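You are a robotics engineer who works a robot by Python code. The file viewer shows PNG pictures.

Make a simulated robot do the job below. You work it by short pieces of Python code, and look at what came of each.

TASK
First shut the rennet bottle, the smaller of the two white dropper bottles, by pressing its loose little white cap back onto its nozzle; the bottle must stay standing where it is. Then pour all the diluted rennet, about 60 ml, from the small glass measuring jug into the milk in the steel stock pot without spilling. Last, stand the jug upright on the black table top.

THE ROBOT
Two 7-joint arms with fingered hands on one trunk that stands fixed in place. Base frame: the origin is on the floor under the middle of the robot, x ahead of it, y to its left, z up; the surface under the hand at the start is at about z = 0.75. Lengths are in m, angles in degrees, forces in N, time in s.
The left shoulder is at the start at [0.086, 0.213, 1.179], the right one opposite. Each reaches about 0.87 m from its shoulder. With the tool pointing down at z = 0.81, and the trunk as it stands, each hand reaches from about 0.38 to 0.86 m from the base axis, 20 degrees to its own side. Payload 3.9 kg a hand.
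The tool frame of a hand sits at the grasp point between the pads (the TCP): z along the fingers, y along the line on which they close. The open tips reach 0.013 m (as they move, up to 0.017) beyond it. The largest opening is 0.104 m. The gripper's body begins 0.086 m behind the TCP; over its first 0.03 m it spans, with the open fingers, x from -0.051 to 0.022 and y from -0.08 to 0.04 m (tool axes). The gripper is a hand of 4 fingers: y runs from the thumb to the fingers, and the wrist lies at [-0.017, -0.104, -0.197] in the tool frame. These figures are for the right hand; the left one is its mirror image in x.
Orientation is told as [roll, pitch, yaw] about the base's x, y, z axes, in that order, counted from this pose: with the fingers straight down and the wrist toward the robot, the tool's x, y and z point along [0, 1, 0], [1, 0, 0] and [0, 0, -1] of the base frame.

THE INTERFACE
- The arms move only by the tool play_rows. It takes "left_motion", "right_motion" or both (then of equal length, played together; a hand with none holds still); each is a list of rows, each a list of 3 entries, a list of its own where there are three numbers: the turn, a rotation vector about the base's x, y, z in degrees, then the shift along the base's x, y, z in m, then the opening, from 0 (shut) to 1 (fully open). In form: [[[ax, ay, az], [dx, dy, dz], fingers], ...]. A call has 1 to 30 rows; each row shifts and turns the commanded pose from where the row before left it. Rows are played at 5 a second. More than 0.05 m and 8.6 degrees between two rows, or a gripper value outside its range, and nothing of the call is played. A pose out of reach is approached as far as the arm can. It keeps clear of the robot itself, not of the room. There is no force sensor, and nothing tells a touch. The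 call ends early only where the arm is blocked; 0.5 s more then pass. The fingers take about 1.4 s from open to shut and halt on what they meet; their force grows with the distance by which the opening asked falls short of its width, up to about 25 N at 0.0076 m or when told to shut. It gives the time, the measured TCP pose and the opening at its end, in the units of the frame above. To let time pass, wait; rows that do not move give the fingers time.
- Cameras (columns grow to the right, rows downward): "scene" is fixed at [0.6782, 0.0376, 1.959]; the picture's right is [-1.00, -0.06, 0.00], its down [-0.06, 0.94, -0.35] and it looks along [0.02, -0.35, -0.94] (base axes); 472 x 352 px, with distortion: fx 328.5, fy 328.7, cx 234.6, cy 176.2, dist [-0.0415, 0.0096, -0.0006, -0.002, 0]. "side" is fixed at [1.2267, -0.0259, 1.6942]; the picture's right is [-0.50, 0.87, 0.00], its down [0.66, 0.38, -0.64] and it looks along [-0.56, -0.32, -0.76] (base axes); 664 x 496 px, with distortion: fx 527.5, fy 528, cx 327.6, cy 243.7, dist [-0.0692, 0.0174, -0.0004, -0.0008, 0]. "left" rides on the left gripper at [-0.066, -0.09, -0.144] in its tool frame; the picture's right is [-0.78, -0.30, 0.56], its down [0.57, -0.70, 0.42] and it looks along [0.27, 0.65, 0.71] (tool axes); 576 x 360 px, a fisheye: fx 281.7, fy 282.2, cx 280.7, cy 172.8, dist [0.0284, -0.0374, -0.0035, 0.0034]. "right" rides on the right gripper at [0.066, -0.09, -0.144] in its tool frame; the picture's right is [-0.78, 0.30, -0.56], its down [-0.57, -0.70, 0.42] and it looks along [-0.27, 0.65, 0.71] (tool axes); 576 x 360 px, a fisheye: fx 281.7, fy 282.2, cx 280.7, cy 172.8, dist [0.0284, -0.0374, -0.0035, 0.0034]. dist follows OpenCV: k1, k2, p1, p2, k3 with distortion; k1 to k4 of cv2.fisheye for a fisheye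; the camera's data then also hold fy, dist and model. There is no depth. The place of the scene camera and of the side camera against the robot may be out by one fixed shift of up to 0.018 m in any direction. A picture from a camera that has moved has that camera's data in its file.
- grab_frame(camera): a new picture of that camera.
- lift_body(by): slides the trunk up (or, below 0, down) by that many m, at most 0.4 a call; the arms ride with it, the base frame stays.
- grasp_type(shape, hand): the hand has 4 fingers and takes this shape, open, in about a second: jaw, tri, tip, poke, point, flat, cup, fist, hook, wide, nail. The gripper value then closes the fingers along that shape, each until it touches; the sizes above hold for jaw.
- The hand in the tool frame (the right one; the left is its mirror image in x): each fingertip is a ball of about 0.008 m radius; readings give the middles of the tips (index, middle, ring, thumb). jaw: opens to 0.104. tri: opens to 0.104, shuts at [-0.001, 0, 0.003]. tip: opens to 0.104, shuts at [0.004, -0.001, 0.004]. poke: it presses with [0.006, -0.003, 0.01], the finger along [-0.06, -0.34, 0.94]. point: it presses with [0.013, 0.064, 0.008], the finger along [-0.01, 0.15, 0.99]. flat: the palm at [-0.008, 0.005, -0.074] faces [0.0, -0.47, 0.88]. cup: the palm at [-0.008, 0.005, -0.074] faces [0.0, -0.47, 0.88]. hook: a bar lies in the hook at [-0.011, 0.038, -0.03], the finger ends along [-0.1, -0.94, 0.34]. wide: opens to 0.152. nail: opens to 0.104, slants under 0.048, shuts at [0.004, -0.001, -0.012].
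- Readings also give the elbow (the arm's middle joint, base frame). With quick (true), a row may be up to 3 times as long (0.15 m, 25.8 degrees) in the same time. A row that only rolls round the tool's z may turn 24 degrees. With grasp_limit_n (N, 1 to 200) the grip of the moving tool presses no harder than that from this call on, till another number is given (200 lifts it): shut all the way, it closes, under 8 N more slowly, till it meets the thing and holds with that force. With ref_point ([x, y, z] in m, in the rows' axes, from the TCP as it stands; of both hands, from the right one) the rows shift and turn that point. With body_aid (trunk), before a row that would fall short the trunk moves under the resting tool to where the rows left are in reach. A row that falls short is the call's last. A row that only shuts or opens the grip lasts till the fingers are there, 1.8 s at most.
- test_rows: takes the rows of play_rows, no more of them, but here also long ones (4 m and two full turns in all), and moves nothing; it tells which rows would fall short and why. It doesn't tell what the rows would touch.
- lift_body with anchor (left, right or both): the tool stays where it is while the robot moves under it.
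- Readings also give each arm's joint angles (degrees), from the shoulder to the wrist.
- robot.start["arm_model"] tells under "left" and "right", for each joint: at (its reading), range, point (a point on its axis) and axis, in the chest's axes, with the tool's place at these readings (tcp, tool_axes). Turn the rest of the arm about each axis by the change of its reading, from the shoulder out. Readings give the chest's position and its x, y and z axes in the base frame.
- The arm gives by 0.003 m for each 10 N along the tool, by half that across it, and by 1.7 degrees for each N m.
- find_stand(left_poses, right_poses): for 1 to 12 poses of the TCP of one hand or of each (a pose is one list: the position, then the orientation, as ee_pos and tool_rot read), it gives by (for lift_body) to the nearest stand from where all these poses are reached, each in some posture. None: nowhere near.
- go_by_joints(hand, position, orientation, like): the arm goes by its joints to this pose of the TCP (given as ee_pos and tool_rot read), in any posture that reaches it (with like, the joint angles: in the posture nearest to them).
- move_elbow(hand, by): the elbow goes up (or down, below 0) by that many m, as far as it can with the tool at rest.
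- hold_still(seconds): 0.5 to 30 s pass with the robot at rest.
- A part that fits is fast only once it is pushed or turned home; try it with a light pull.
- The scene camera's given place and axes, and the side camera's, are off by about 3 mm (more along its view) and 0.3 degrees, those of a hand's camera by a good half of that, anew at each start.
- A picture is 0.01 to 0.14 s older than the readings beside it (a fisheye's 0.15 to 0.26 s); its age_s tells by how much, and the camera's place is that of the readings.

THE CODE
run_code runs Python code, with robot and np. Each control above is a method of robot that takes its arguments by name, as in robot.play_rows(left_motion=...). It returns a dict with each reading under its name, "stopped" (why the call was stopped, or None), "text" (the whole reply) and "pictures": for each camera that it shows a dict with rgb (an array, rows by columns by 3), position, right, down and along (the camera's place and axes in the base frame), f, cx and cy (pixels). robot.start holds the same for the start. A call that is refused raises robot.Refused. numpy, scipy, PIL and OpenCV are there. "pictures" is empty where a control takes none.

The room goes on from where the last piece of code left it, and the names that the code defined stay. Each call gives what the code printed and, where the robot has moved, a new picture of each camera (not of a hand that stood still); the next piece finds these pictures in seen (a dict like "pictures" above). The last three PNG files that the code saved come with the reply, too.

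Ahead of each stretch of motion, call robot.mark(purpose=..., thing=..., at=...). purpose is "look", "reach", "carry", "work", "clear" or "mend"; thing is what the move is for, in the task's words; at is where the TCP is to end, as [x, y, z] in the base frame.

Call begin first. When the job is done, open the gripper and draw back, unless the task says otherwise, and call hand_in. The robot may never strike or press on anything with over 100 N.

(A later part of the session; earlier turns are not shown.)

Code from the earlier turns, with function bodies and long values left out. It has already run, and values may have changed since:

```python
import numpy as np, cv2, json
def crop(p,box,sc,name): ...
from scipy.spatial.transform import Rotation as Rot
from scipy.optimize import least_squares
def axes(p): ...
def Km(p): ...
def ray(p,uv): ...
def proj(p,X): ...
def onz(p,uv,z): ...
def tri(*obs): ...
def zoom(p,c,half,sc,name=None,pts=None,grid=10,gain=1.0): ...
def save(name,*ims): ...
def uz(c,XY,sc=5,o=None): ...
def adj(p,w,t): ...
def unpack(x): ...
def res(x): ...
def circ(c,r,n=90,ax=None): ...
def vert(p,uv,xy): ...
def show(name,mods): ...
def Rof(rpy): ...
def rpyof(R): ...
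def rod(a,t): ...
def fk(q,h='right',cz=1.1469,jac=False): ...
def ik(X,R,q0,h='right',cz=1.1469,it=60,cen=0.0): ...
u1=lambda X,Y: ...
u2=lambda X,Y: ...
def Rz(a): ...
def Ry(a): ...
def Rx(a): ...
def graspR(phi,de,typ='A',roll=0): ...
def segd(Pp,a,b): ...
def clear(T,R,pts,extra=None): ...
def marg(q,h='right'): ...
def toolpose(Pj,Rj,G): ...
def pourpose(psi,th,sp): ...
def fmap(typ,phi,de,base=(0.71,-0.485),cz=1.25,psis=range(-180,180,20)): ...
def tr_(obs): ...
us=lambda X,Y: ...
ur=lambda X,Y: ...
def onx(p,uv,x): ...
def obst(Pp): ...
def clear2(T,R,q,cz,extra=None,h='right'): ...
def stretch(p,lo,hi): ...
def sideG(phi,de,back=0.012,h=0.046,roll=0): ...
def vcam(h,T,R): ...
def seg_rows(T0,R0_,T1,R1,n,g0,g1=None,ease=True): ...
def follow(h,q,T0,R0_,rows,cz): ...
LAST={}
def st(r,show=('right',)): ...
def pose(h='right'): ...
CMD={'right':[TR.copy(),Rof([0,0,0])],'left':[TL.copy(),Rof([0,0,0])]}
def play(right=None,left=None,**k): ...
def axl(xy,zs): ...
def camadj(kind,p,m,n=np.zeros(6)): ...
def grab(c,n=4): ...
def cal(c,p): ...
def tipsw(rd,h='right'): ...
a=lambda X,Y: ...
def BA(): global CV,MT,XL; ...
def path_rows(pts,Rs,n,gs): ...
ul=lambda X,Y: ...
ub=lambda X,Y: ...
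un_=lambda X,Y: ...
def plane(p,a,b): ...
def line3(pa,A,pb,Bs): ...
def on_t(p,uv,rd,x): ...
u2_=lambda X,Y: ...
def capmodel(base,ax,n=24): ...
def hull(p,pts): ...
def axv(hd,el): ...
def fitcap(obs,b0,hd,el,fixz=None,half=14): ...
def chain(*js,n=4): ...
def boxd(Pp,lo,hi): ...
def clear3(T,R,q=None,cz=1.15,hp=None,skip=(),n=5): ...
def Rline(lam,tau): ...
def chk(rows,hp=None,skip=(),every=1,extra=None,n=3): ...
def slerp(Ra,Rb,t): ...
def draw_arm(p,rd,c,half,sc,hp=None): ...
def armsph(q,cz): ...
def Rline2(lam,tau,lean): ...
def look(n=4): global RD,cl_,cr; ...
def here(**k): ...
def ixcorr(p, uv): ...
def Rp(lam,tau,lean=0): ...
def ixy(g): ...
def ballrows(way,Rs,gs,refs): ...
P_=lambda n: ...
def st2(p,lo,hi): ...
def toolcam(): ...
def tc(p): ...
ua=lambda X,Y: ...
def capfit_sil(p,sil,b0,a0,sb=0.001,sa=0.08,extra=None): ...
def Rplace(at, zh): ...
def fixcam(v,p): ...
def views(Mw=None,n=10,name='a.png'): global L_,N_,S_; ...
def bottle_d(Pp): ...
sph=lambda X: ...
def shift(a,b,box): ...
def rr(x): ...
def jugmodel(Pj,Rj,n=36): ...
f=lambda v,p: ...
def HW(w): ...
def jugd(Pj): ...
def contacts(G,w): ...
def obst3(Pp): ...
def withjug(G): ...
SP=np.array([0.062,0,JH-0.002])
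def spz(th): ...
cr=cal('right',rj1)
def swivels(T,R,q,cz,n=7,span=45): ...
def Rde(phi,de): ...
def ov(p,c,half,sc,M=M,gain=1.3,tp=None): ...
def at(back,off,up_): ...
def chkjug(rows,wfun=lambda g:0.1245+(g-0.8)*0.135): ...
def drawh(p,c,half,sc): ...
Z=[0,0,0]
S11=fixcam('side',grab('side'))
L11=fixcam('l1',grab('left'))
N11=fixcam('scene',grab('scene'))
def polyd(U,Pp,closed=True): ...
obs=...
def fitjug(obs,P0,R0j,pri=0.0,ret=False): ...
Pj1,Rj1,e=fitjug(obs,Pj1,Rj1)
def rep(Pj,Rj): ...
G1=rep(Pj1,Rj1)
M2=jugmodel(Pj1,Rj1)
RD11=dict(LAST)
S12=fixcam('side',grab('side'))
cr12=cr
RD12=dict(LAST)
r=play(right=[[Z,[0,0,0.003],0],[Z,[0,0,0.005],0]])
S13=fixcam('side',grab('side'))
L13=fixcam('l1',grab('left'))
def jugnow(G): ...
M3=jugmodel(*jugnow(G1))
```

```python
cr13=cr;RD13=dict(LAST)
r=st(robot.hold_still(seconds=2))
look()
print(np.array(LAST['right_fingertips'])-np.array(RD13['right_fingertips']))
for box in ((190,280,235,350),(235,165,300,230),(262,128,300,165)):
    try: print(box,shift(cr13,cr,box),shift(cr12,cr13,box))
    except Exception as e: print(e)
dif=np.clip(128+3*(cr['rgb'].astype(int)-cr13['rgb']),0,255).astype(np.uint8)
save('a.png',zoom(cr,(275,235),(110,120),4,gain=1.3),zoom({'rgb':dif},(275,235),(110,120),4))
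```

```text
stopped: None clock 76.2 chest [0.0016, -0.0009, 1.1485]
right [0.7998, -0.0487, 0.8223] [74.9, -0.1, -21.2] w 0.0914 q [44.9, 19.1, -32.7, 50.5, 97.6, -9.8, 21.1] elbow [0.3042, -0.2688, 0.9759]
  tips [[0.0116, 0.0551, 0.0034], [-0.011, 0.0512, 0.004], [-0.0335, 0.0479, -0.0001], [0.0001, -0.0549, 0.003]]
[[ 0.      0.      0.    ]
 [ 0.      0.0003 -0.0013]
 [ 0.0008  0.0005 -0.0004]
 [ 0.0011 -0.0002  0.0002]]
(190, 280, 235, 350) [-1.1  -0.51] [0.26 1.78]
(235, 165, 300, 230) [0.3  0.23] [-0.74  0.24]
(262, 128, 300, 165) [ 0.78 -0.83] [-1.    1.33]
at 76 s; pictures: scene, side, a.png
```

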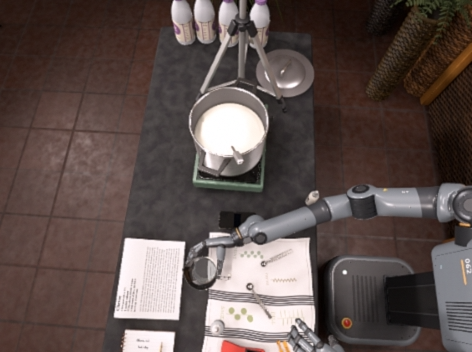

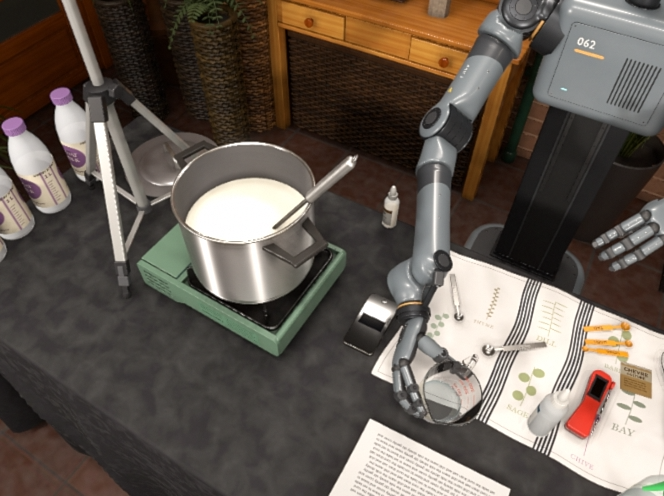

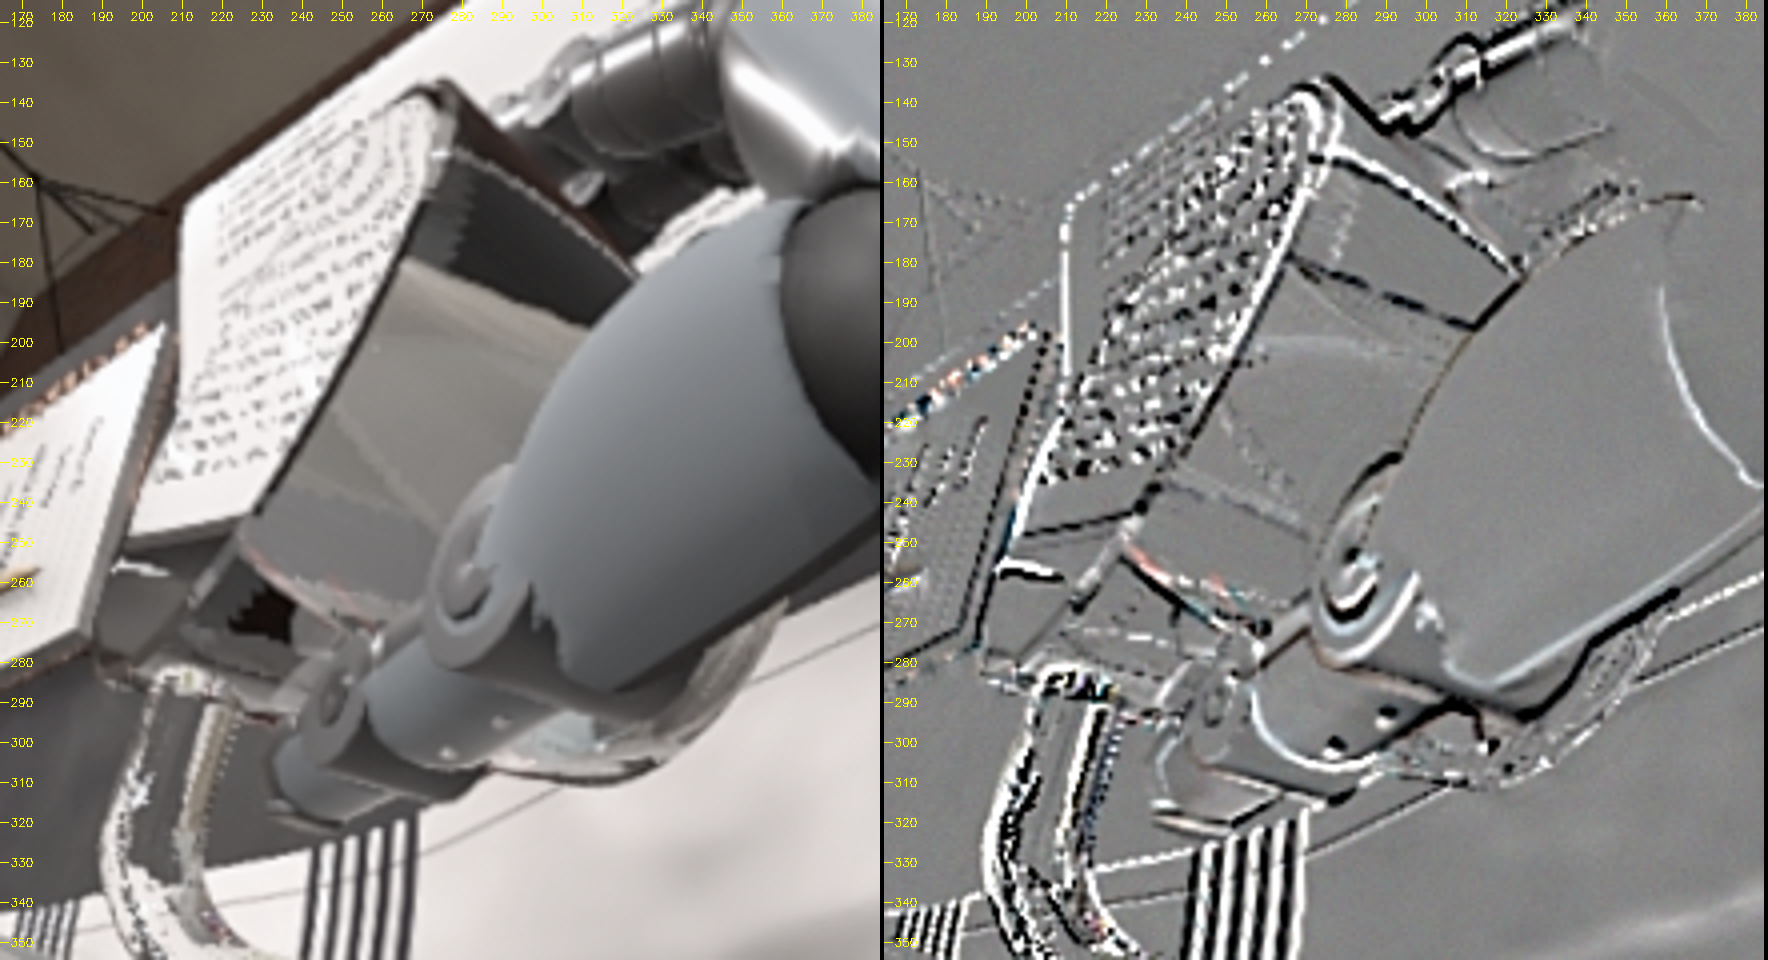

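```python
G2=(G1[0].copy(),G1[1].copy())
print('spout dir in tool',(G2[1].T@[1,0,0]).round(3),'axis',(G2[1].T@[0,0,1]).round(3),'spout pos in tool',(G2[1].T@(SP-G2[0])).round(4))
HJ=withjug(G2)
cz=LAST['chest position'][2]
def jugpose(P,psi,lean=0,th=0):
    # lean: about the spout axis (positive = top away from palm), th: pour tilt
    return np.array(P,float),Rz(psi)@Ry(th)@Rx(-lean)
Pn,Rn_=jugnow(G2);print(Pn,Rot.from_matrix(Rn_).as_euler('ZYX',degrees=True))
def sim(keys,n,cz,q=None,T0=None,R0__=None,every=2,skip=()):
    T0=CMD['right'][0] if T0 is None else T0;R0__=CMD['right'][1] if R0__ is None else R0__
    rows=path_rows([T0]+[k[0] for k in keys],[R0__]+[k[1] for k in keys],n,[0]*(len(keys)+1))
    o=follow('right',LAST['right_joint angles'] if q is None else q,T0,R0__,rows,cz)
    for i,(T,R,q,e,pts) in enumerate(o):
        Rj=R@G2[1].T
        if i%every==0 or i==len(o)-1: print(i,T.round(3),q.round().astype(int),round(e,3),'tilt',int(np.degrees(np.arccos(Rj[2,2]))),clear3(T,R,q,cz,HJ,skip,3))
    print('max step',max(np.linalg.norm(r[1]) for r in rows).round(3),max(np.linalg.norm(r[0]) for r in rows).round(1))
    return rows,o
def pp(psi,th,sp=(0.735,-0.505),dz=0,lean=0):
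    s=np.array([sp[0],sp[1],spz(th)+dz])-0.02*Rz(psi)[:,0]
    Rj=Rz(psi)@Ry(th)@Rx(-lean);return toolpose(s-Rj@SP,Rj,G2)
for czz in (cz,cz+0.15):
    print('cz',czz)
    T0=CMD['right'][0]+[0,0,czz-cz]
    k=[toolpose(*jugpose([0.78,-0.06,0.93+0.4*(czz-cz)],-12,6),G2),toolpose(*jugpose([0.62,-0.16,1.04],-28,3),G2),toolpose(*jugpose([0.545,-0.31,1.09],-45,0),G2),toolpose(*jugpose([0.60,-0.42,1.10],-52,0),G2),pp(-55,0,dz=0.01)]
    rows,o=sim(k,26,czz,T0=T0)
    k=[pp(-62,30),pp(-70,60),pp(-80,85),pp(-85,108)]
    rows2,o2=sim(k,16,czz,q=o[-1][2],T0=o[-1][0],R0__=o[-1][1])
```

```text
spout dir in tool [0.005 0.974 0.227] axis [ 0.999 -0.012  0.029] spout pos in tool [0.0296 0.057  0.0246]
[ 0.79560447 -0.05322585  0.76998692] [ -8.41538213   3.01238476 -16.53116356]
cz 1.1485
0 [ 0.8   -0.049  0.839] [ 45  21 -35  53  94  -8  28] 0.0 tilt 15 [(0.025, 'jug', 'table'), (0.039, 'ring', 'paper'), (0.045, 'jug', 'paper')]
2 [ 0.798 -0.051  0.883] [ 41  21 -32  62  66  -8  55] 0.0 tilt 12 [(0.049, 'fore', 'rennet'), (0.071, 'jug', 'table'), (0.075, 'jug', 'paper')]
4 [ 0.791 -0.056  0.936] [ 36  17 -21  71  50 -14  64] 0.0 tilt 8 [(0.057, 'fore', 'rennet'), (0.12, 'jug', 'drop'), (0.123, 'w6', 'stove')]
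6 [ 0.779 -0.065  0.985] [ 32  13 -14  80  38 -20  71] 0.0 tilt 5 [(0.069, 'fore', 'rennet'), (0.121, 'palm', 'ph'), (0.131, 'index', 'ph')]
8 [ 0.74  -0.086  1.027] [ 25   9 -10  95  24 -28  80] 0.0 tilt 4 [(0.086, 'fore', 'rennet'), (0.105, 'palm', 'ph'), (0.111, 'index', 'ph')]
10 [ 0.674 -0.123  1.063] [ 15   7  -8 113  12 -37  88] 0.0 tilt 3 [(0.106, 'middle', 'ph'), (0.107, 'index', 'therm'), (0.107, 'ring', 'ph')]
12 [ 0.616 -0.169  1.093] [  6   8  -7 128   5 -44  94] 0.0 tilt 2 [(0.092, 'index', 'therm'), (0.095, 'middle', 'therm'), (0.101, 'jug', 'therm')]
14 [ 0.571 -0.228  1.119] [  0  10  -3 138   1 -48  99] 0.0 tilt 1 [(0.068, 'jug', 'therm'), (0.077, 'index', 'therm'), (0.084, 'middle', 'therm')]
16 [ 0.541 -0.297  1.138] [ -4  13   5 143   3 -49 103] 0.0 tilt 0 [(0.081, 'jug', 'therm'), (0.095, 'ring', 'pot'), (0.105, 'middle', 'pot')]
18 [ 0.549 -0.364  1.147] [ -2  18  15 139   9 -49 104] 0.0 tilt 0 [(0.067, 'ring', 'pot'), (0.073, 'jug', 'pot'), (0.085, 'middle', 'pot')]
20 [ 0.583 -0.42   1.151] [  5  21  20 129  12 -48 101] 0.0 tilt 0 [(0.042, 'jug', 'pot'), (0.05, 'ring', 'pot'), (0.073, 'middle', 'pot')]
22 [ 0.622 -0.437  1.152] [ 12  20  20 120   9 -46 100] 0.0 tilt 0 [(0.042, 'jug', 'pot'), (0.046, 'ring', 'pot'), (0.061, 'jug', 'therm')]
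24 [ 0.664 -0.444  1.151] [ 19  19  20 111   6 -44  98] 0.0 tilt 0 [(0.041, 'jug', 'pot'), (0.041, 'jug', 'therm'), (0.043, 'ring', 'pot')]
code90:15: RuntimeWarning: invalid value encountered in arccos
  if i%every==0 or i==len(o)-1: print(i,T.round(3),q.round().astype(int),round(e,3),'tilt',int(np.degrees(np.arccos(Rj[2,2]))),clear3(T,R,q,cz,HJ,skip,3))
Traceback (most recent call last):
  File "code90", line 25, in <module>
    rows,o=sim(k,26,czz,T0=T0)
           ~~~^^^^^^^^^^^^^^^^
  File "code90", line 15, in sim
    if i%every==0 or i==len(o)-1: print(i,T.round(3),q.round().astype(int),round(e,3),'tilt',int(np.degrees(np.arccos(Rj[2,2]))),clear3(T,R,q,cz,HJ,skip,3))
                                                                                             ~~~^^^^^^^^^^^^^^^^^^^^^^^^^^^^^^^^
ValueError: cannot convert float NaN to integer
at 76 s; pictures: none, as the robot has not moved
```

```python
def sim(keys,n,cz,q=None,T0=None,R0__=None,every=2,skip=()):
    T0=CMD['right'][0] if T0 is None else T0;R0__=CMD['right'][1] if R0__ is None else R0__
    rows=path_rows([T0]+[k[0] for k in keys],[R0__]+[k[1] for k in keys],n,[0]*(len(keys)+1))
    o=follow('right',LAST['right_joint angles'] if q is None else q,T0,R0__,rows,cz)
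    for i,(T,R,q,e,pts) in enumerate(o):
        Rj=R@G2[1].T
        if i%every==0 or i==len(o)-1: print(i,T.round(3),q.round().astype(int),round(e,3),'tilt',int(np.degrees(np.arccos(np.clip(Rj[2,2],-1,1)))),'el',pts[3].round(2),clear3(T,R,q,cz,HJ,skip,3))
    print('max step',max(np.linalg.norm(r[1]) for r in rows).round(3),max(np.linalg.norm(r[0]) for r in rows).round(1))
    return rows,o
for czz in (cz,cz+0.15):
    print('cz',czz)
    T0=CMD['right'][0]+[0,0,czz-cz]
    k=[toolpose(*jugpose([0.78,-0.06,0.93+0.4*(czz-cz)],-12,6),G2),toolpose(*jugpose([0.63,-0.17,1.04],-28,3),G2),toolpose(*jugpose([0.56,-0.31,1.09],-45,0),G2),toolpose(*jugpose([0.61,-0.42,1.10],-52,0),G2),pp(-55,0,dz=0.01)]
    rows,o=sim(k,26,czz,T0=T0,every=3)
    k=[pp(-62,30),pp(-70,60),pp(-80,85),pp(-85,108)]
    rows2,o2=sim(k,16,czz,q=o[-1][2],T0=o[-1][0],R0__=o[-1][1])
```

```text
cz 1.1485
0 [ 0.8   -0.049  0.838] [ 45  21 -35  53  94  -8  28] 0.0 tilt 15 el [ 0.31 -0.28  0.98] [(0.024, 'jug', 'table'), (0.039, 'ring', 'paper'), (0.044, 'jug', 'paper')]
3 [ 0.795 -0.053  0.906] [ 38  19 -27  66  58 -11  60] 0.0 tilt 10 el [ 0.28 -0.28  0.95] [(0.052, 'fore', 'rennet'), (0.095, 'jug', 'table'), (0.097, 'jug', 'paper')]
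6 [ 0.78  -0.064  0.981] [ 33  13 -15  79  39 -20  71] 0.0 tilt 6 el [ 0.26 -0.26  0.93] [(0.068, 'fore', 'rennet'), (0.123, 'palm', 'ph'), (0.131, 'wrist', 'ph')]
9 [ 0.72  -0.103  1.041] [ 22   9  -9 101  20 -32  83] 0.0 tilt 4 el [ 0.21 -0.25  0.89] [(0.094, 'fore', 'rennet'), (0.1, 'palm', 'ph'), (0.104, 'middle', 'ph')]
12 [ 0.631 -0.172  1.089] [  8   9  -6 125   8 -43  93] 0.0 tilt 3 el [ 0.14 -0.26  0.87] [(0.084, 'index', 'therm'), (0.086, 'middle', 'therm'), (0.092, 'jug', 'therm')]
15 [ 0.569 -0.26   1.128] [  1  11   1 138   2 -48 100] 0.0 tilt 0 el [ 0.1  -0.28  0.87] [(0.059, 'jug', 'therm'), (0.072, 'index', 'therm'), (0.075, 'middle', 'therm')]
18 [ 0.561 -0.358  1.146] [  1  16  14 137   8 -49 102] 0.0 tilt 0 el [ 0.1  -0.31  0.87] [(0.061, 'ring', 'pot'), (0.068, 'jug', 'pot'), (0.073, 'jug', 'therm')]
21 [ 0.606 -0.428  1.152] [  9  20  20 124  11 -47 100] 0.0 tilt 0 el [ 0.15 -0.33  0.89] [(0.042, 'jug', 'pot'), (0.047, 'ring', 'pot'), (0.068, 'jug', 'therm')]
24 [ 0.664 -0.444  1.151] [ 20  18  20 111   6 -44  98] 0.0 tilt 0 el [ 0.2  -0.31  0.9 ] [(0.041, 'jug', 'pot'), (0.041, 'jug', 'therm'), (0.042, 'ring', 'pot')]
25 [ 0.68  -0.444  1.15 ] [ 22  17  20 108   5 -43  97] 0.0 tilt 0 el [ 0.21 -0.31  0.91] [(0.036, 'jug', 'therm'), (0.04, 'palm', 'pot'), (0.041, 'jug', 'pot')]
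max step 0.042 4.2
0 [ 0.68  -0.442  1.151] [ 24  16  20 108   3 -48  99] 0.0 tilt 3 el [ 0.22 -0.3   0.91] [(0.034, 'jug', 'therm'), (0.039, 'jug', 'pot'), (0.041, 'palm', 'pot')]
2 [ 0.682 -0.436  1.154] [ 30  13  21 109  -1 -61 104] 0.0 tilt 14 el [ 0.25 -0.28  0.92] [(0.029, 'jug', 'therm'), (0.036, 'jug', 'pot'), (0.037, 'ring', 'pot')]
4 [ 0.685 -0.432  1.155] [ 38  11  24 106  -5 -76 111] 0.0 tilt 28 el [ 0.28 -0.26  0.95] [(0.025, 'jug', 'therm'), (0.029, 'ring', 'pot'), (0.034, 'jug', 'pot')]
6 [ 0.691 -0.434  1.154] [ 49   9  29 100  -8 -89 118] 0.0 tilt 45 el [ 0.32 -0.25  0.98] [(0.021, 'ring', 'pot'), (0.028, 'jug', 'therm'), (0.033, 'jug', 'pot')]
8 [ 0.701 -0.438  1.153] [ 61   7  38  90 -13 -98 125] 0.0 tilt 63 el [ 0.35 -0.22  1.03] [(0.02, 'ring', 'pot'), (0.027, 'middle', 'pot'), (0.035, 'jug', 'therm')]
10 [ 0.713 -0.448  1.156] [  74    7   51   78  -23 -100  133] 0.0 tilt 79 el [ 0.37 -0.21  1.1 ] [(0.028, 'middle', 'pot'), (0.028, 'ring', 'pot'), (0.037, 'index', 'pot')]
12 [ 0.719 -0.461  1.159] [  87   10   68   67  -31 -100  136] 0.0 tilt 93 el [ 0.38 -0.21  1.16] [(0.033, 'middle', 'pot'), (0.037, 'index', 'pot'), (0.037, 'jug', 'pot')]
14 [ 0.722 -0.472  1.162] [ 96  16  82  58 -40 -99 139] 0.0 tilt 104 el [ 0.38 -0.23  1.21] [(0.036, 'jug', 'pot'), (0.039, 'index', 'pot'), (0.04, 'middle', 'pot')]
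15 [ 0.722 -0.477  1.163] [ 99  19  88  54 -44 -98 140] 0.0 tilt 108 el [ 0.37 -0.24  1.23] [(0.036, 'jug', 'pot'), (0.04, 'index', 'pot'), (0.042, 'middle', 'pot')]
max step 0.008 9.1
cz 1.2985
0 [ 0.798 -0.05   0.986] [ 44  19 -31  53  96 -10  23] 0.0 tilt 14 el [ 0.3  -0.27  1.12] [(0.112, 'w6', 'ph'), (0.112, 'wrist', 'ph'), (0.128, 'palm', 'ph')]
3 [ 0.784 -0.061  1.036] [ 35  18 -25  67  69  -7  49] 0.0 tilt 6 el [ 0.27 -0.28  1.09] [(0.117, 'palm', 'ph'), (0.119, 'wrist', 'ph'), (0.124, 'w6', 'ph')]
6 [ 0.74  -0.09   1.063] [ 20   8 -10  85  40 -16  60] 0.0 tilt 4 el [ 0.2  -0.25  1.04] [(0.1, 'palm', 'ph'), (0.106, 'ring', 'ph'), (0.109, 'middle', 'ph')]
9 [ 0.661 -0.145  1.081] [  3   3  -7 106  24 -21  69] 0.0 tilt 3 el [ 0.11 -0.23  1.01] [(0.089, 'index', 'therm'), (0.095, 'palm', 'therm'), (0.099, 'ring', 'ph')]
12 [ 0.599 -0.213  1.108] [-10   1  -5 121  13 -22  79] 0.0 tilt 2 el [ 0.05 -0.23  1.01] [(0.064, 'jug', 'therm'), (0.066, 'index', 'therm'), (0.071, 'middle', 'therm')]
15 [ 0.556 -0.296  1.137] [-16   2   1 129   6 -22  89] 0.0 tilt 0 el [ 0.01 -0.23  1.01] [(0.066, 'jug', 'therm'), (0.085, 'ring', 'pot'), (0.091, 'middle', 'therm')]
18 [ 0.57  -0.383  1.149] [-11   9  11 123   8 -23  95] 0.0 tilt 0 el [ 0.04 -0.27  1.01] [(0.051, 'jug', 'pot'), (0.053, 'ring', 'pot'), (0.075, 'middle', 'pot')]
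21 [ 0.614 -0.432  1.152] [ -2  11  16 113   9 -23  95] 0.0 tilt 0 el [ 0.09 -0.29  1.02] [(0.042, 'jug', 'pot'), (0.047, 'ring', 'pot'), (0.064, 'jug', 'therm')]
24 [ 0.667 -0.444  1.151] [  9   9  18 102   6 -22  93] 0.0 tilt 0 el [ 0.15 -0.28  1.02] [(0.04, 'jug', 'therm'), (0.041, 'jug', 'pot'), (0.042, 'ring', 'pot')]
25 [ 0.68  -0.444  1.15 ] [ 12   9  19  99   5 -21  92] 0.0 tilt 0 el [ 0.16 -0.27  1.03] [(0.036, 'jug', 'therm'), (0.04, 'palm', 'pot'), (0.041, 'jug', 'pot')]
max step 0.034 3.6
0 [ 0.68  -0.442  1.151] [ 13   7  20 100   3 -26  94] 0.0 tilt 3 el [ 0.17 -0.26  1.03] [(0.034, 'jug', 'therm'), (0.039, 'jug', 'pot'), (0.041, 'palm', 'pot')]
2 [ 0.682 -0.436  1.154] [ 17   3  22 103  -2 -39 100] 0.0 tilt 14 el [ 0.18 -0.24  1.03] [(0.029, 'jug', 'therm'), (0.036, 'jug', 'pot'), (0.037, 'ring', 'pot')]
4 [ 0.685 -0.432  1.155] [ 22   2  23 104  -5 -55 110] 0.0 tilt 28 el [ 0.21 -0.23  1.04] [(0.025, 'jug', 'therm'), (0.029, 'ring', 'pot'), (0.034, 'jug', 'pot')]
6 [ 0.691 -0.434  1.154] [ 30   2  27 101  -5 -71 119] 0.0 tilt 45 el [ 0.25 -0.23  1.06] [(0.021, 'ring', 'pot'), (0.028, 'jug', 'therm'), (0.033, 'jug', 'pot')]
8 [ 0.701 -0.438  1.153] [ 41   2  34  94  -6 -83 128] 0.0 tilt 63 el [ 0.29 -0.22  1.1 ] [(0.02, 'ring', 'pot'), (0.027, 'middle', 'pot'), (0.035, 'jug', 'therm')]
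10 [ 0.713 -0.448  1.156] [ 52   2  45  85 -10 -90 135] 0.0 tilt 79 el [ 0.32 -0.21  1.14] [(0.028, 'middle', 'pot'), (0.028, 'ring', 'pot'), (0.037, 'index', 'pot')]
12 [ 0.719 -0.461  1.159] [ 64   4  59  77 -13 -94 138] 0.0 tilt 93 el [ 0.35 -0.21  1.19] [(0.033, 'middle', 'pot'), (0.037, 'index', 'pot'), (0.037, 'jug', 'pot')]
14 [ 0.722 -0.472  1.162] [ 73   8  72  68 -19 -96 138] 0.0 tilt 104 el [ 0.37 -0.22  1.24] [(0.036, 'jug', 'pot'), (0.039, 'index', 'pot'), (0.04, 'middle', 'pot')]
15 [ 0.722 -0.477  1.163] [ 77  10  78  65 -22 -95 138] 0.0 tilt 108 el [ 0.37 -0.23  1.26] [(0.036, 'jug', 'pot'), (0.04, 'index', 'pot'), (0.042, 'middle', 'pot')]
max step 0.008 9.1
at 76 s; pictures: none, as the robot has not moved
```

```python
k=[toolpose(*jugpose([0.797,-0.053,0.805],-9,13),G2),toolpose(*jugpose([0.79,-0.056,0.875],-12,4),G2)]
rows,o=sim(k,8,cz,every=1)
print(robot.test_rows(right_motion=rows)['text'][:300])
cr14=cr;RD14=dict(LAST)
r=play(right=rows)
look();S15=fixcam('side',grab('side'));L15=fixcam('l1',grab('left'))
print(np.array(LAST['right_fingertips'])-np.array(RD14['right_fingertips']))
M3=jugmodel(*jugnow(G2));Pn=jugnow(G2)[0]+[0,0,0.04]
save('a.png',zoom(cr14,(275,235),(110,120),4,gain=1.3),ov(cr,(275,235),(110,120),4,M=M3))
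save('b.png',ov(L15,proj(L15,Pn),(45,45),8,M=M3),ov(S15,proj(S15,Pn),(48,45),8,M=M3))
```

```text
0 [ 0.8   -0.049  0.831] [ 44  18 -29  51  97 -11  19] 0.0 tilt 15 el [ 0.3  -0.27  0.97] [(0.016, 'jug', 'table'), (0.032, 'ring', 'paper'), (0.038, 'ring', 'table')]
1 [ 0.799 -0.05   0.843] [ 43  18 -28  54  95 -10  21] 0.0 tilt 14 el [ 0.3  -0.27  0.97] [(0.029, 'jug', 'table'), (0.044, 'ring', 'paper'), (0.046, 'jug', 'paper')]
2 [ 0.798 -0.051  0.858] [ 42  20 -30  58  92  -8  26] 0.0 tilt 12 el [ 0.3  -0.28  0.96] [(0.046, 'fore', 'rennet'), (0.046, 'jug', 'table'), (0.056, 'jug', 'paper')]
3 [ 0.796 -0.053  0.875] [ 41  22 -32  61  82  -5  39] 0.0 tilt 11 el [ 0.29 -0.29  0.96] [(0.044, 'fore', 'rennet'), (0.063, 'jug', 'table'), (0.069, 'jug', 'paper')]
4 [ 0.794 -0.056  0.892] [ 38  19 -28  64  71  -7  47] 0.0 tilt 9 el [ 0.28 -0.28  0.95] [(0.045, 'fore', 'rennet'), (0.082, 'jug', 'table'), (0.085, 'jug', 'paper')]
5 [ 0.792 -0.058  0.907] [ 36  17 -23  67  65  -9  51] 0.0 tilt 6 el [ 0.28 -0.28  0.94] [(0.048, 'fore', 'rennet'), (0.095, 'w6', 'scale'), (0.097, 'wrist', 'scale')]
6 [ 0.791 -0.061  0.919] [ 35  16 -20  69  60 -10  54] 0.0 tilt 5 el [ 0.27 -0.27  0.94] [(0.051, 'fore', 'rennet'), (0.102, 'w6', 'scale'), (0.105, 'wrist', 'scale')]
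7 [ 0.789 -0.062  0.927] [ 34  15 -19  71  57 -11  56] 0.0 tilt 3 el [ 0.27 -0.27  0.93] [(0.053, 'fore', 'rennet'), (0.108, 'w6', 'scale'), (0.11, 'w6', 'stove')]
max step 0.017 2.2
every row is in reach
right fingertips at the last pose, as now bent (base frame): [[0.84, -0.082, 0.939], [0.836, -0.081, 0.916], [0.832, -0.083, 0.894], [0.74, -0.036, 0.927]]
stopped: None clock 78.3 chest [0.0008, 0.0005, 1.147]
right [0.7887, -0.0618, 0.9275] [87.8, -0.2, -25.2] w 0.0916 q [51.6, 39.7, -56.3, 72.6, 124.9, 11.6, 29.7] elbow [0.3123, -0.3521, 1.0295]
  tips [[0.0116, 0.0551, 0.0034], [-0.0106, 0.0509, 0.0052], [-0.0335, 0.0479, -0.0001], [0.0001, -0.0549, 0.003]]
[[ 0.      0.      0.    ]
 [ 0.0004 -0.0003  0.0012]
 [ 0.      0.      0.    ]
 [ 0.      0.      0.    ]]
at 78 s; pictures: scene, right, side, a.png, b.png
```

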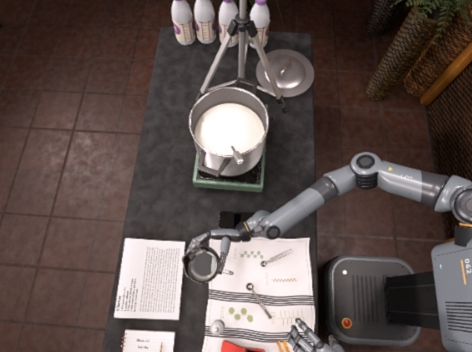

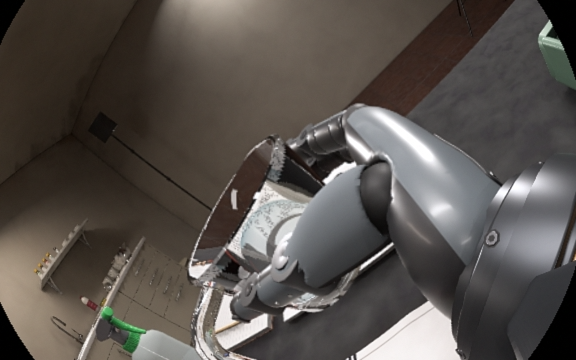

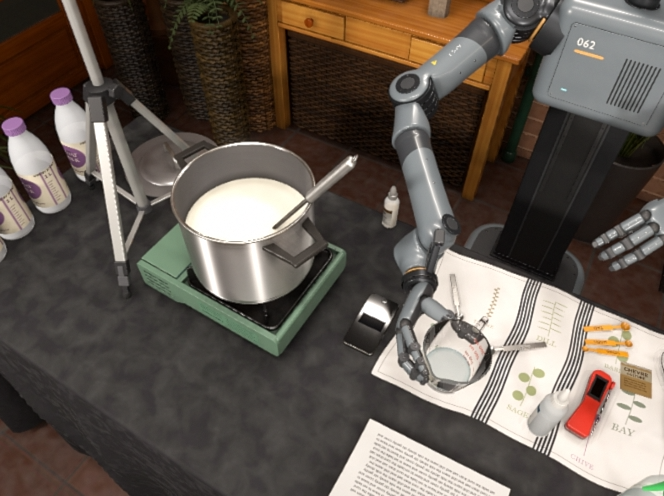

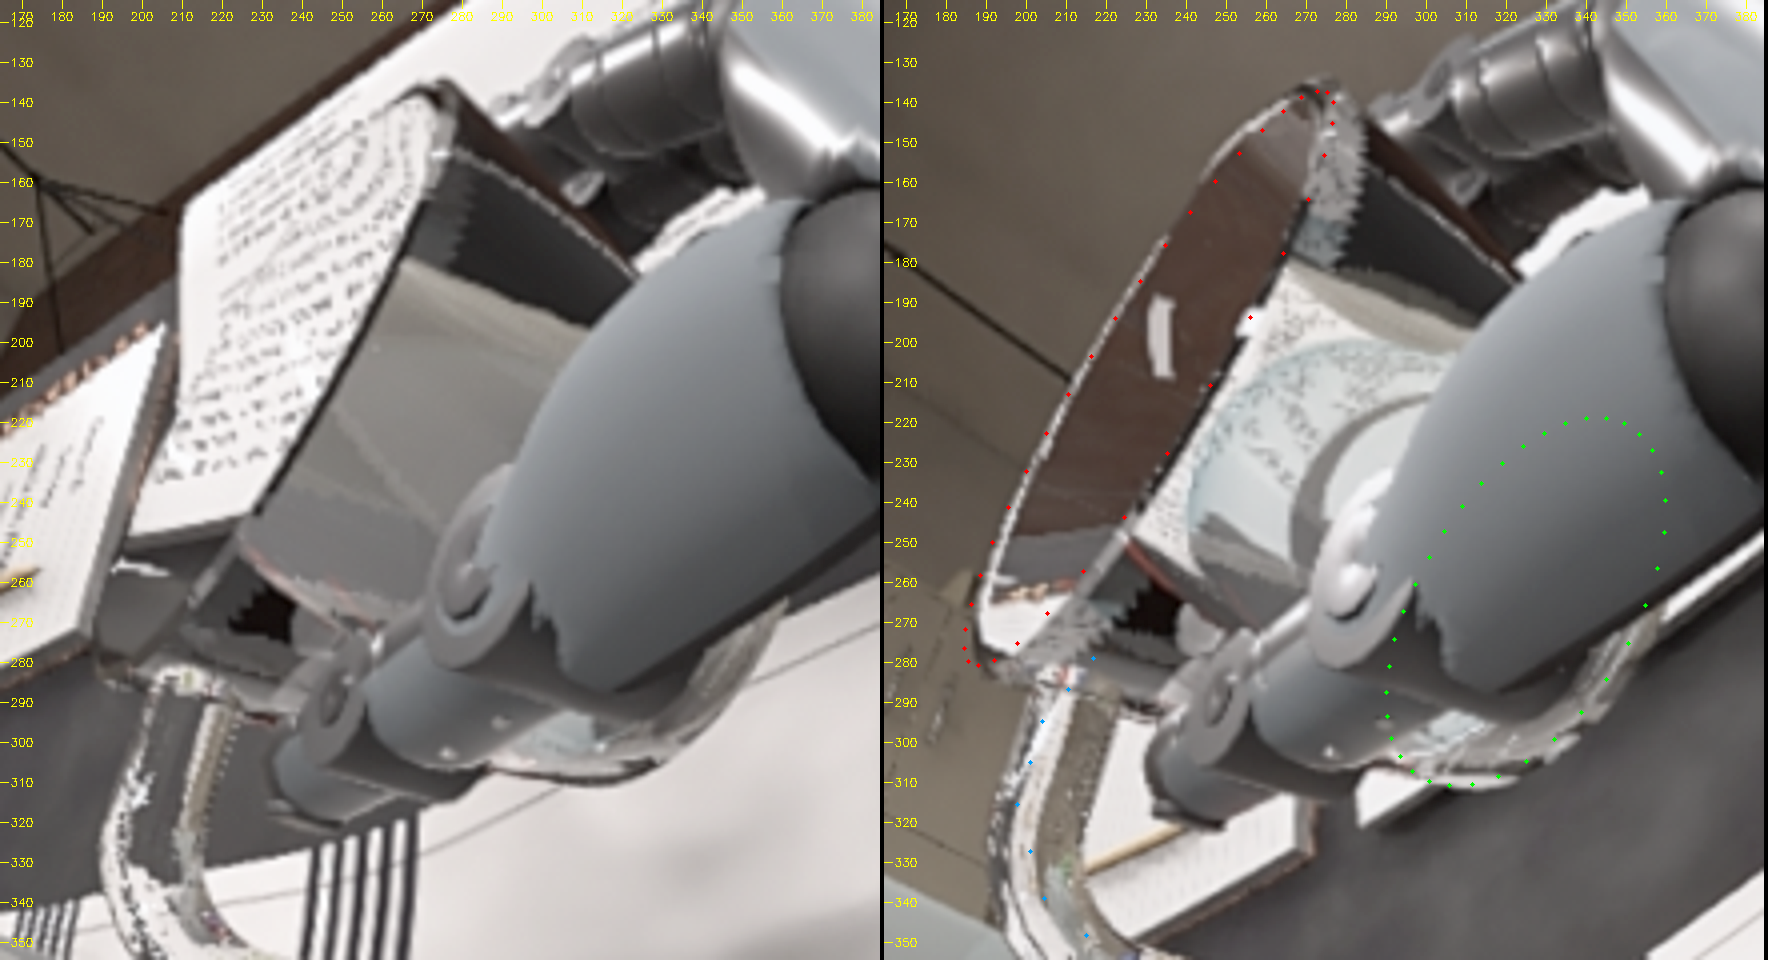

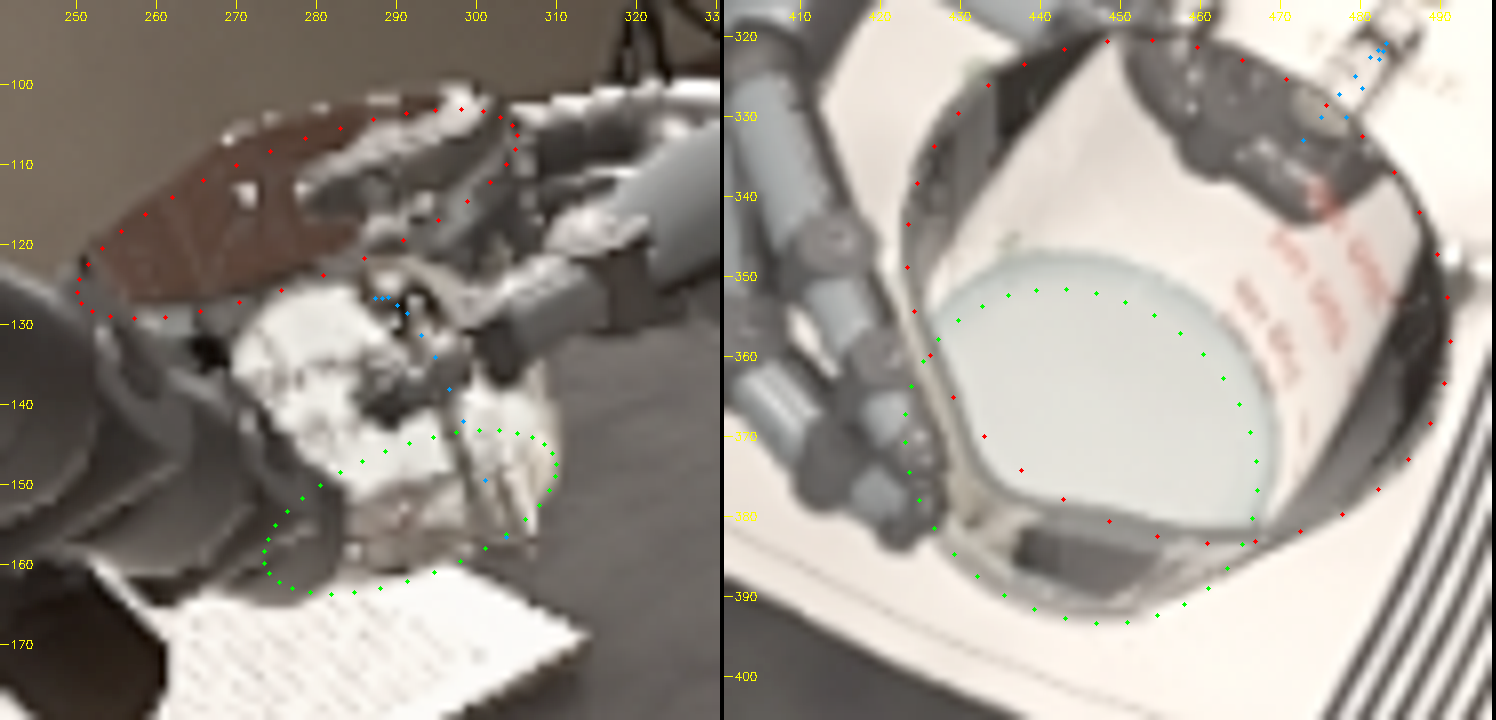

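```python
cz=LAST['chest position'][2]
kc=[toolpose(*jugpose([0.735,-0.09,0.975],-18,3),G2),toolpose(*jugpose([0.63,-0.17,1.04],-28,2),G2),toolpose(*jugpose([0.56,-0.31,1.09],-45,0),G2),toolpose(*jugpose([0.61,-0.42,1.10],-52,0),G2),pp(-55,0,dz=0.01)]
kp=[pp(-62,30),pp(-70,60),pp(-80,85),pp(-85,108)]
rows,o=sim(kc,20,cz,every=2)
rows2,o2=sim(kp,10,cz,q=o[-1][2],T0=o[-1][0],R0__=o[-1][1],every=1)
t=robot.test_rows(right_motion=rows+rows2);print(t['text'][:1500]);print(t.keys())
T,R=pose()
for q in swivels(T,R,np.array(LAST['right_joint angles']),cz,n=12,span=120): print(q.round().astype(int),fk(q,'right',cz,True)[2][3].round(3))
```

```text
0 [ 0.784 -0.065  0.943] [ 55  44 -62  76 131  15  30] 0.0 tilt 3 el [ 0.32 -0.36  1.05] [(0.084, 'fore', 'rennet'), (0.117, 'w6', 'stove'), (0.121, 'wrist', 'stove')]
2 [ 0.764 -0.077  0.985] [ 64  54 -73  87 144  24  29] 0.0 tilt 3 el [ 0.32 -0.39  1.11] [(0.113, 'palm', 'ph'), (0.119, 'index', 'ph'), (0.129, 'middle', 'ph')]
4 [ 0.732 -0.098  1.029] [ 74  65 -82 100 155  32  28] 0.0 tilt 2 el [ 0.3  -0.42  1.16] [(0.099, 'palm', 'ph'), (0.103, 'index', 'ph'), (0.105, 'middle', 'ph')]
6 [ 0.678 -0.133  1.065] [ 81  77 -89 116 162  40  27] 0.0 tilt 2 el [ 0.26 -0.45  1.21] [(0.096, 'middle', 'ph'), (0.097, 'ring', 'ph'), (0.099, 'index', 'therm')]
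8 [ 0.623 -0.183  1.095] [  96   91 -103  131  163   47   29] 0.011 tilt 1 el [ 0.2  -0.47  1.25] [(0.079, 'index', 'therm'), (0.082, 'middle', 'therm'), (0.086, 'jug', 'therm')]
10 [ 0.575 -0.249  1.124] [ 102  108 -108  141  163   48   24] 0.036 tilt 0 el [ 0.11 -0.49  1.25] [(0.055, 'jug', 'therm'), (0.067, 'index', 'therm'), (0.072, 'middle', 'therm')]
12 [ 0.554 -0.321  1.142] [ 90 121 -94 143 163  45  21] 0.054 tilt 0 el [ 0.05 -0.49  1.25] [(0.07, 'jug', 'therm'), (0.076, 'ring', 'pot'), (0.09, 'middle', 'pot')]
14 [ 0.578 -0.397  1.15 ] [ 64 122 -70 134 163  40  29] 0.046 tilt 0 el [ 0.05 -0.48  1.27] [(0.045, 'jug', 'pot'), (0.051, 'ring', 'pot'), (0.073, 'middle', 'pot')]
16 [ 0.616 -0.433  1.152] [ 70 116 -76 123 163  38  25] 0.052 tilt 0 el [ 0.08 -0.49  1.26] [(0.042, 'jug', 'pot'), (0.046, 'ring', 'pot'), (0.063, 'jug', 'therm')]
18 [ 0.662 -0.443  1.151] [ 104  106 -110  113  163   38   24] 0.05 tilt 0 el [ 0.12 -0.49  1.25] [(0.041, 'jug', 'pot'), (0.042, 'jug', 'therm'), (0.043, 'ring', 'pot')]
19 [ 0.68  -0.444  1.15 ] [ 106  102 -114  109  163   39   26] 0.05 tilt 0 el [ 0.14 -0.49  1.26] [(0.036, 'jug', 'therm'), (0.04, 'palm', 'pot'), (0.041, 'jug', 'pot')]
max step 0.044 4.7
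0 [ 0.68  -0.44   1.152] [ 120  101 -125  110  163   39   22] 0.096 tilt 6 el [ 0.14 -0.48  1.27] [(0.033, 'jug', 'therm'), (0.038, 'jug', 'pot'), (0.041, 'ring', 'pot')]
1 [ 0.682 -0.435  1.154] [ 132  100 -134  110  163   40   17] 0.165 tilt 15 el [ 0.14 -0.48  1.29] [(0.028, 'jug', 'therm'), (0.036, 'jug', 'pot'), (0.036, 'ring', 'pot')]
2 [ 0.684 -0.432  1.155] [ 136   99 -133  113  163   46   12] 0.247 tilt 27 el [ 0.14 -0.47  1.29] [(0.025, 'jug', 'therm'), (0.03, 'ring', 'pot'), (0.034, 'jug', 'pot')]
3 [ 0.689 -0.433  1.154] [ 133  101 -124  118  163   55   12] 0.331 tilt 40 el [ 0.14 -0.48  1.29] [(0.023, 'ring', 'pot'), (0.026, 'jug', 'therm'), (0.033, 'jug', 'pot')]
4 [ 0.696 -0.435  1.153] [ 134  103 -119  123  163   61   18] 0.405 tilt 54 el [ 0.13 -0.48  1.29] [(0.02, 'ring', 'pot'), (0.03, 'middle', 'pot'), (0.033, 'jug', 'therm')]
5 [ 0.705 -0.44   1.154] [ 137  105 -119  127  163   65   28] 0.459 tilt 68 el [ 0.12 -0.48  1.28] [(0.021, 'ring', 'pot'), (0.027, 'middle', 'pot'), (0.036, 'jug', 'therm')]
6 [ 0.714 -0.449  1.157] [ 143  106 -122  129  163   66   37] 0.503 tilt 80 el [ 0.11 -0.48  1.28] [(0.029, 'middle', 'pot'), (0.029, 'ring', 'pot'), (0.037, 'index', 'pot')]
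7 [ 0.718 -0.459  1.159] [ 151  109 -128  129  163   64   42] 0.535 tilt 92 el [ 0.1  -0.49  1.27] [(0.033, 'middle', 'pot'), (0.036, 'index', 'pot'), (0.038, 'jug', 'pot')]
8 [ 0.721 -0.469  1.161] [ 159  113 -134  130  163   64   45] 0.56 tilt 101 el [ 0.09 -0.49  1.26] [(0.036, 'jug', 'pot'), (0.038, 'index', 'pot'), (0.038, 'middle', 'pot')]
9 [ 0.722 -0.477  1.163] [ 169  117 -142  128  163   66   46] 0.563 tilt 108 el [ 0.09 -0.5   1.24] [(0.036, 'jug', 'pot'), (0.04, 'index', 'pot'), (0.042, 'middle', 'pot')]
max step 0.013 14.6
right hand would fall short: row 11, 12, 13, 14, 15, 16, 17, 18, 19, 20, 21, 22, 23, 24, 25, 26, 27, 28, 29, 30 (row 11: joint 3, 5 at its end (1 is at the shoulder); short by 0.012 m and 2.0 degrees; another posture of the arm reaches the last pose; with body_aid the robot looks for a place from which the rows are in reach)
right fingertips at the last pose, as now bent (base frame): [[0.712, -0.472, 1.107], [0.713, -0.451, 1.118], [0.708, -0.431, 1.129], [0.738, -0.492, 1.213]]
dict_keys(['stopped', 'text', 'right hand would fall short', 'right fingertips at the last pose, as now bent (base frame)', 'pictures'])
[ 51  39 -56  72 124  11  30] [ 0.313 -0.35   1.027]
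[ 49  37 -49  71 130   7  20] [ 0.308 -0.346  1.015]
[ 47  36 -45  70 138   4   9] [ 0.305 -0.344  1.008]
[ 47  36 -43  68 147   2  -2] [ 0.304 -0.342  1.006]
[ 47  35 -41  66 157   0 -13] [ 0.304 -0.341  1.005]
[ 47  35 -41  65 163  -2 -19] [ 0.305 -0.34   1.006]
[ 47  35 -41  65 163  -2 -19] [ 0.305 -0.34   1.006]
[ 47  35 -41  65 163  -2 -19] [ 0.305 -0.34   1.006]
[ 47  35 -41  65 163  -2 -19] [ 0.305 -0.34   1.006]
[ 47  35 -41  65 163  -2 -19] [ 0.305 -0.34   1.006]
[ 47  35 -41  65 163  -2 -19] [ 0.305 -0.34   1.006]
[ 47  35 -41  65 163  -2 -19] [ 0.305 -0.34   1.006]
[ 47  35 -41  65 163  -2 -19] [ 0.305 -0.34   1.006]
[ 56  41 -64  72 121  16  39] [ 0.321 -0.351  1.045]
[ 61  43 -74  73 121  21  47] [ 0.331 -0.35   1.066]
[ 67  43 -85  72 122  26  54] [ 0.341 -0.345  1.089]
[ 73  42 -95  72 125  32  60] [ 0.351 -0.335  1.112]
[  79   40 -106   72  128   37   66] [ 0.361 -0.32   1.132]
[  85   37 -117   71  132   41   72] [ 0.369 -0.3    1.151]
[  90   33 -127   70  136   46   78] [ 0.375 -0.276  1.166]
[  94   28 -137   69  141   50   84] [ 0.379 -0.249  1.176]
[  97   22 -146   68  147   53   90] [ 0.381 -0.222  1.181]
[  97   22 -146   68  147   53   90] [ 0.381 -0.222  1.181]
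[  97   22 -146   68  147   53   90] [ 0.381 -0.222  1.181]
[  97   22 -146   68  147   53   90] [ 0.381 -0.222  1.181]
at 78 s; pictures: scene, side
```

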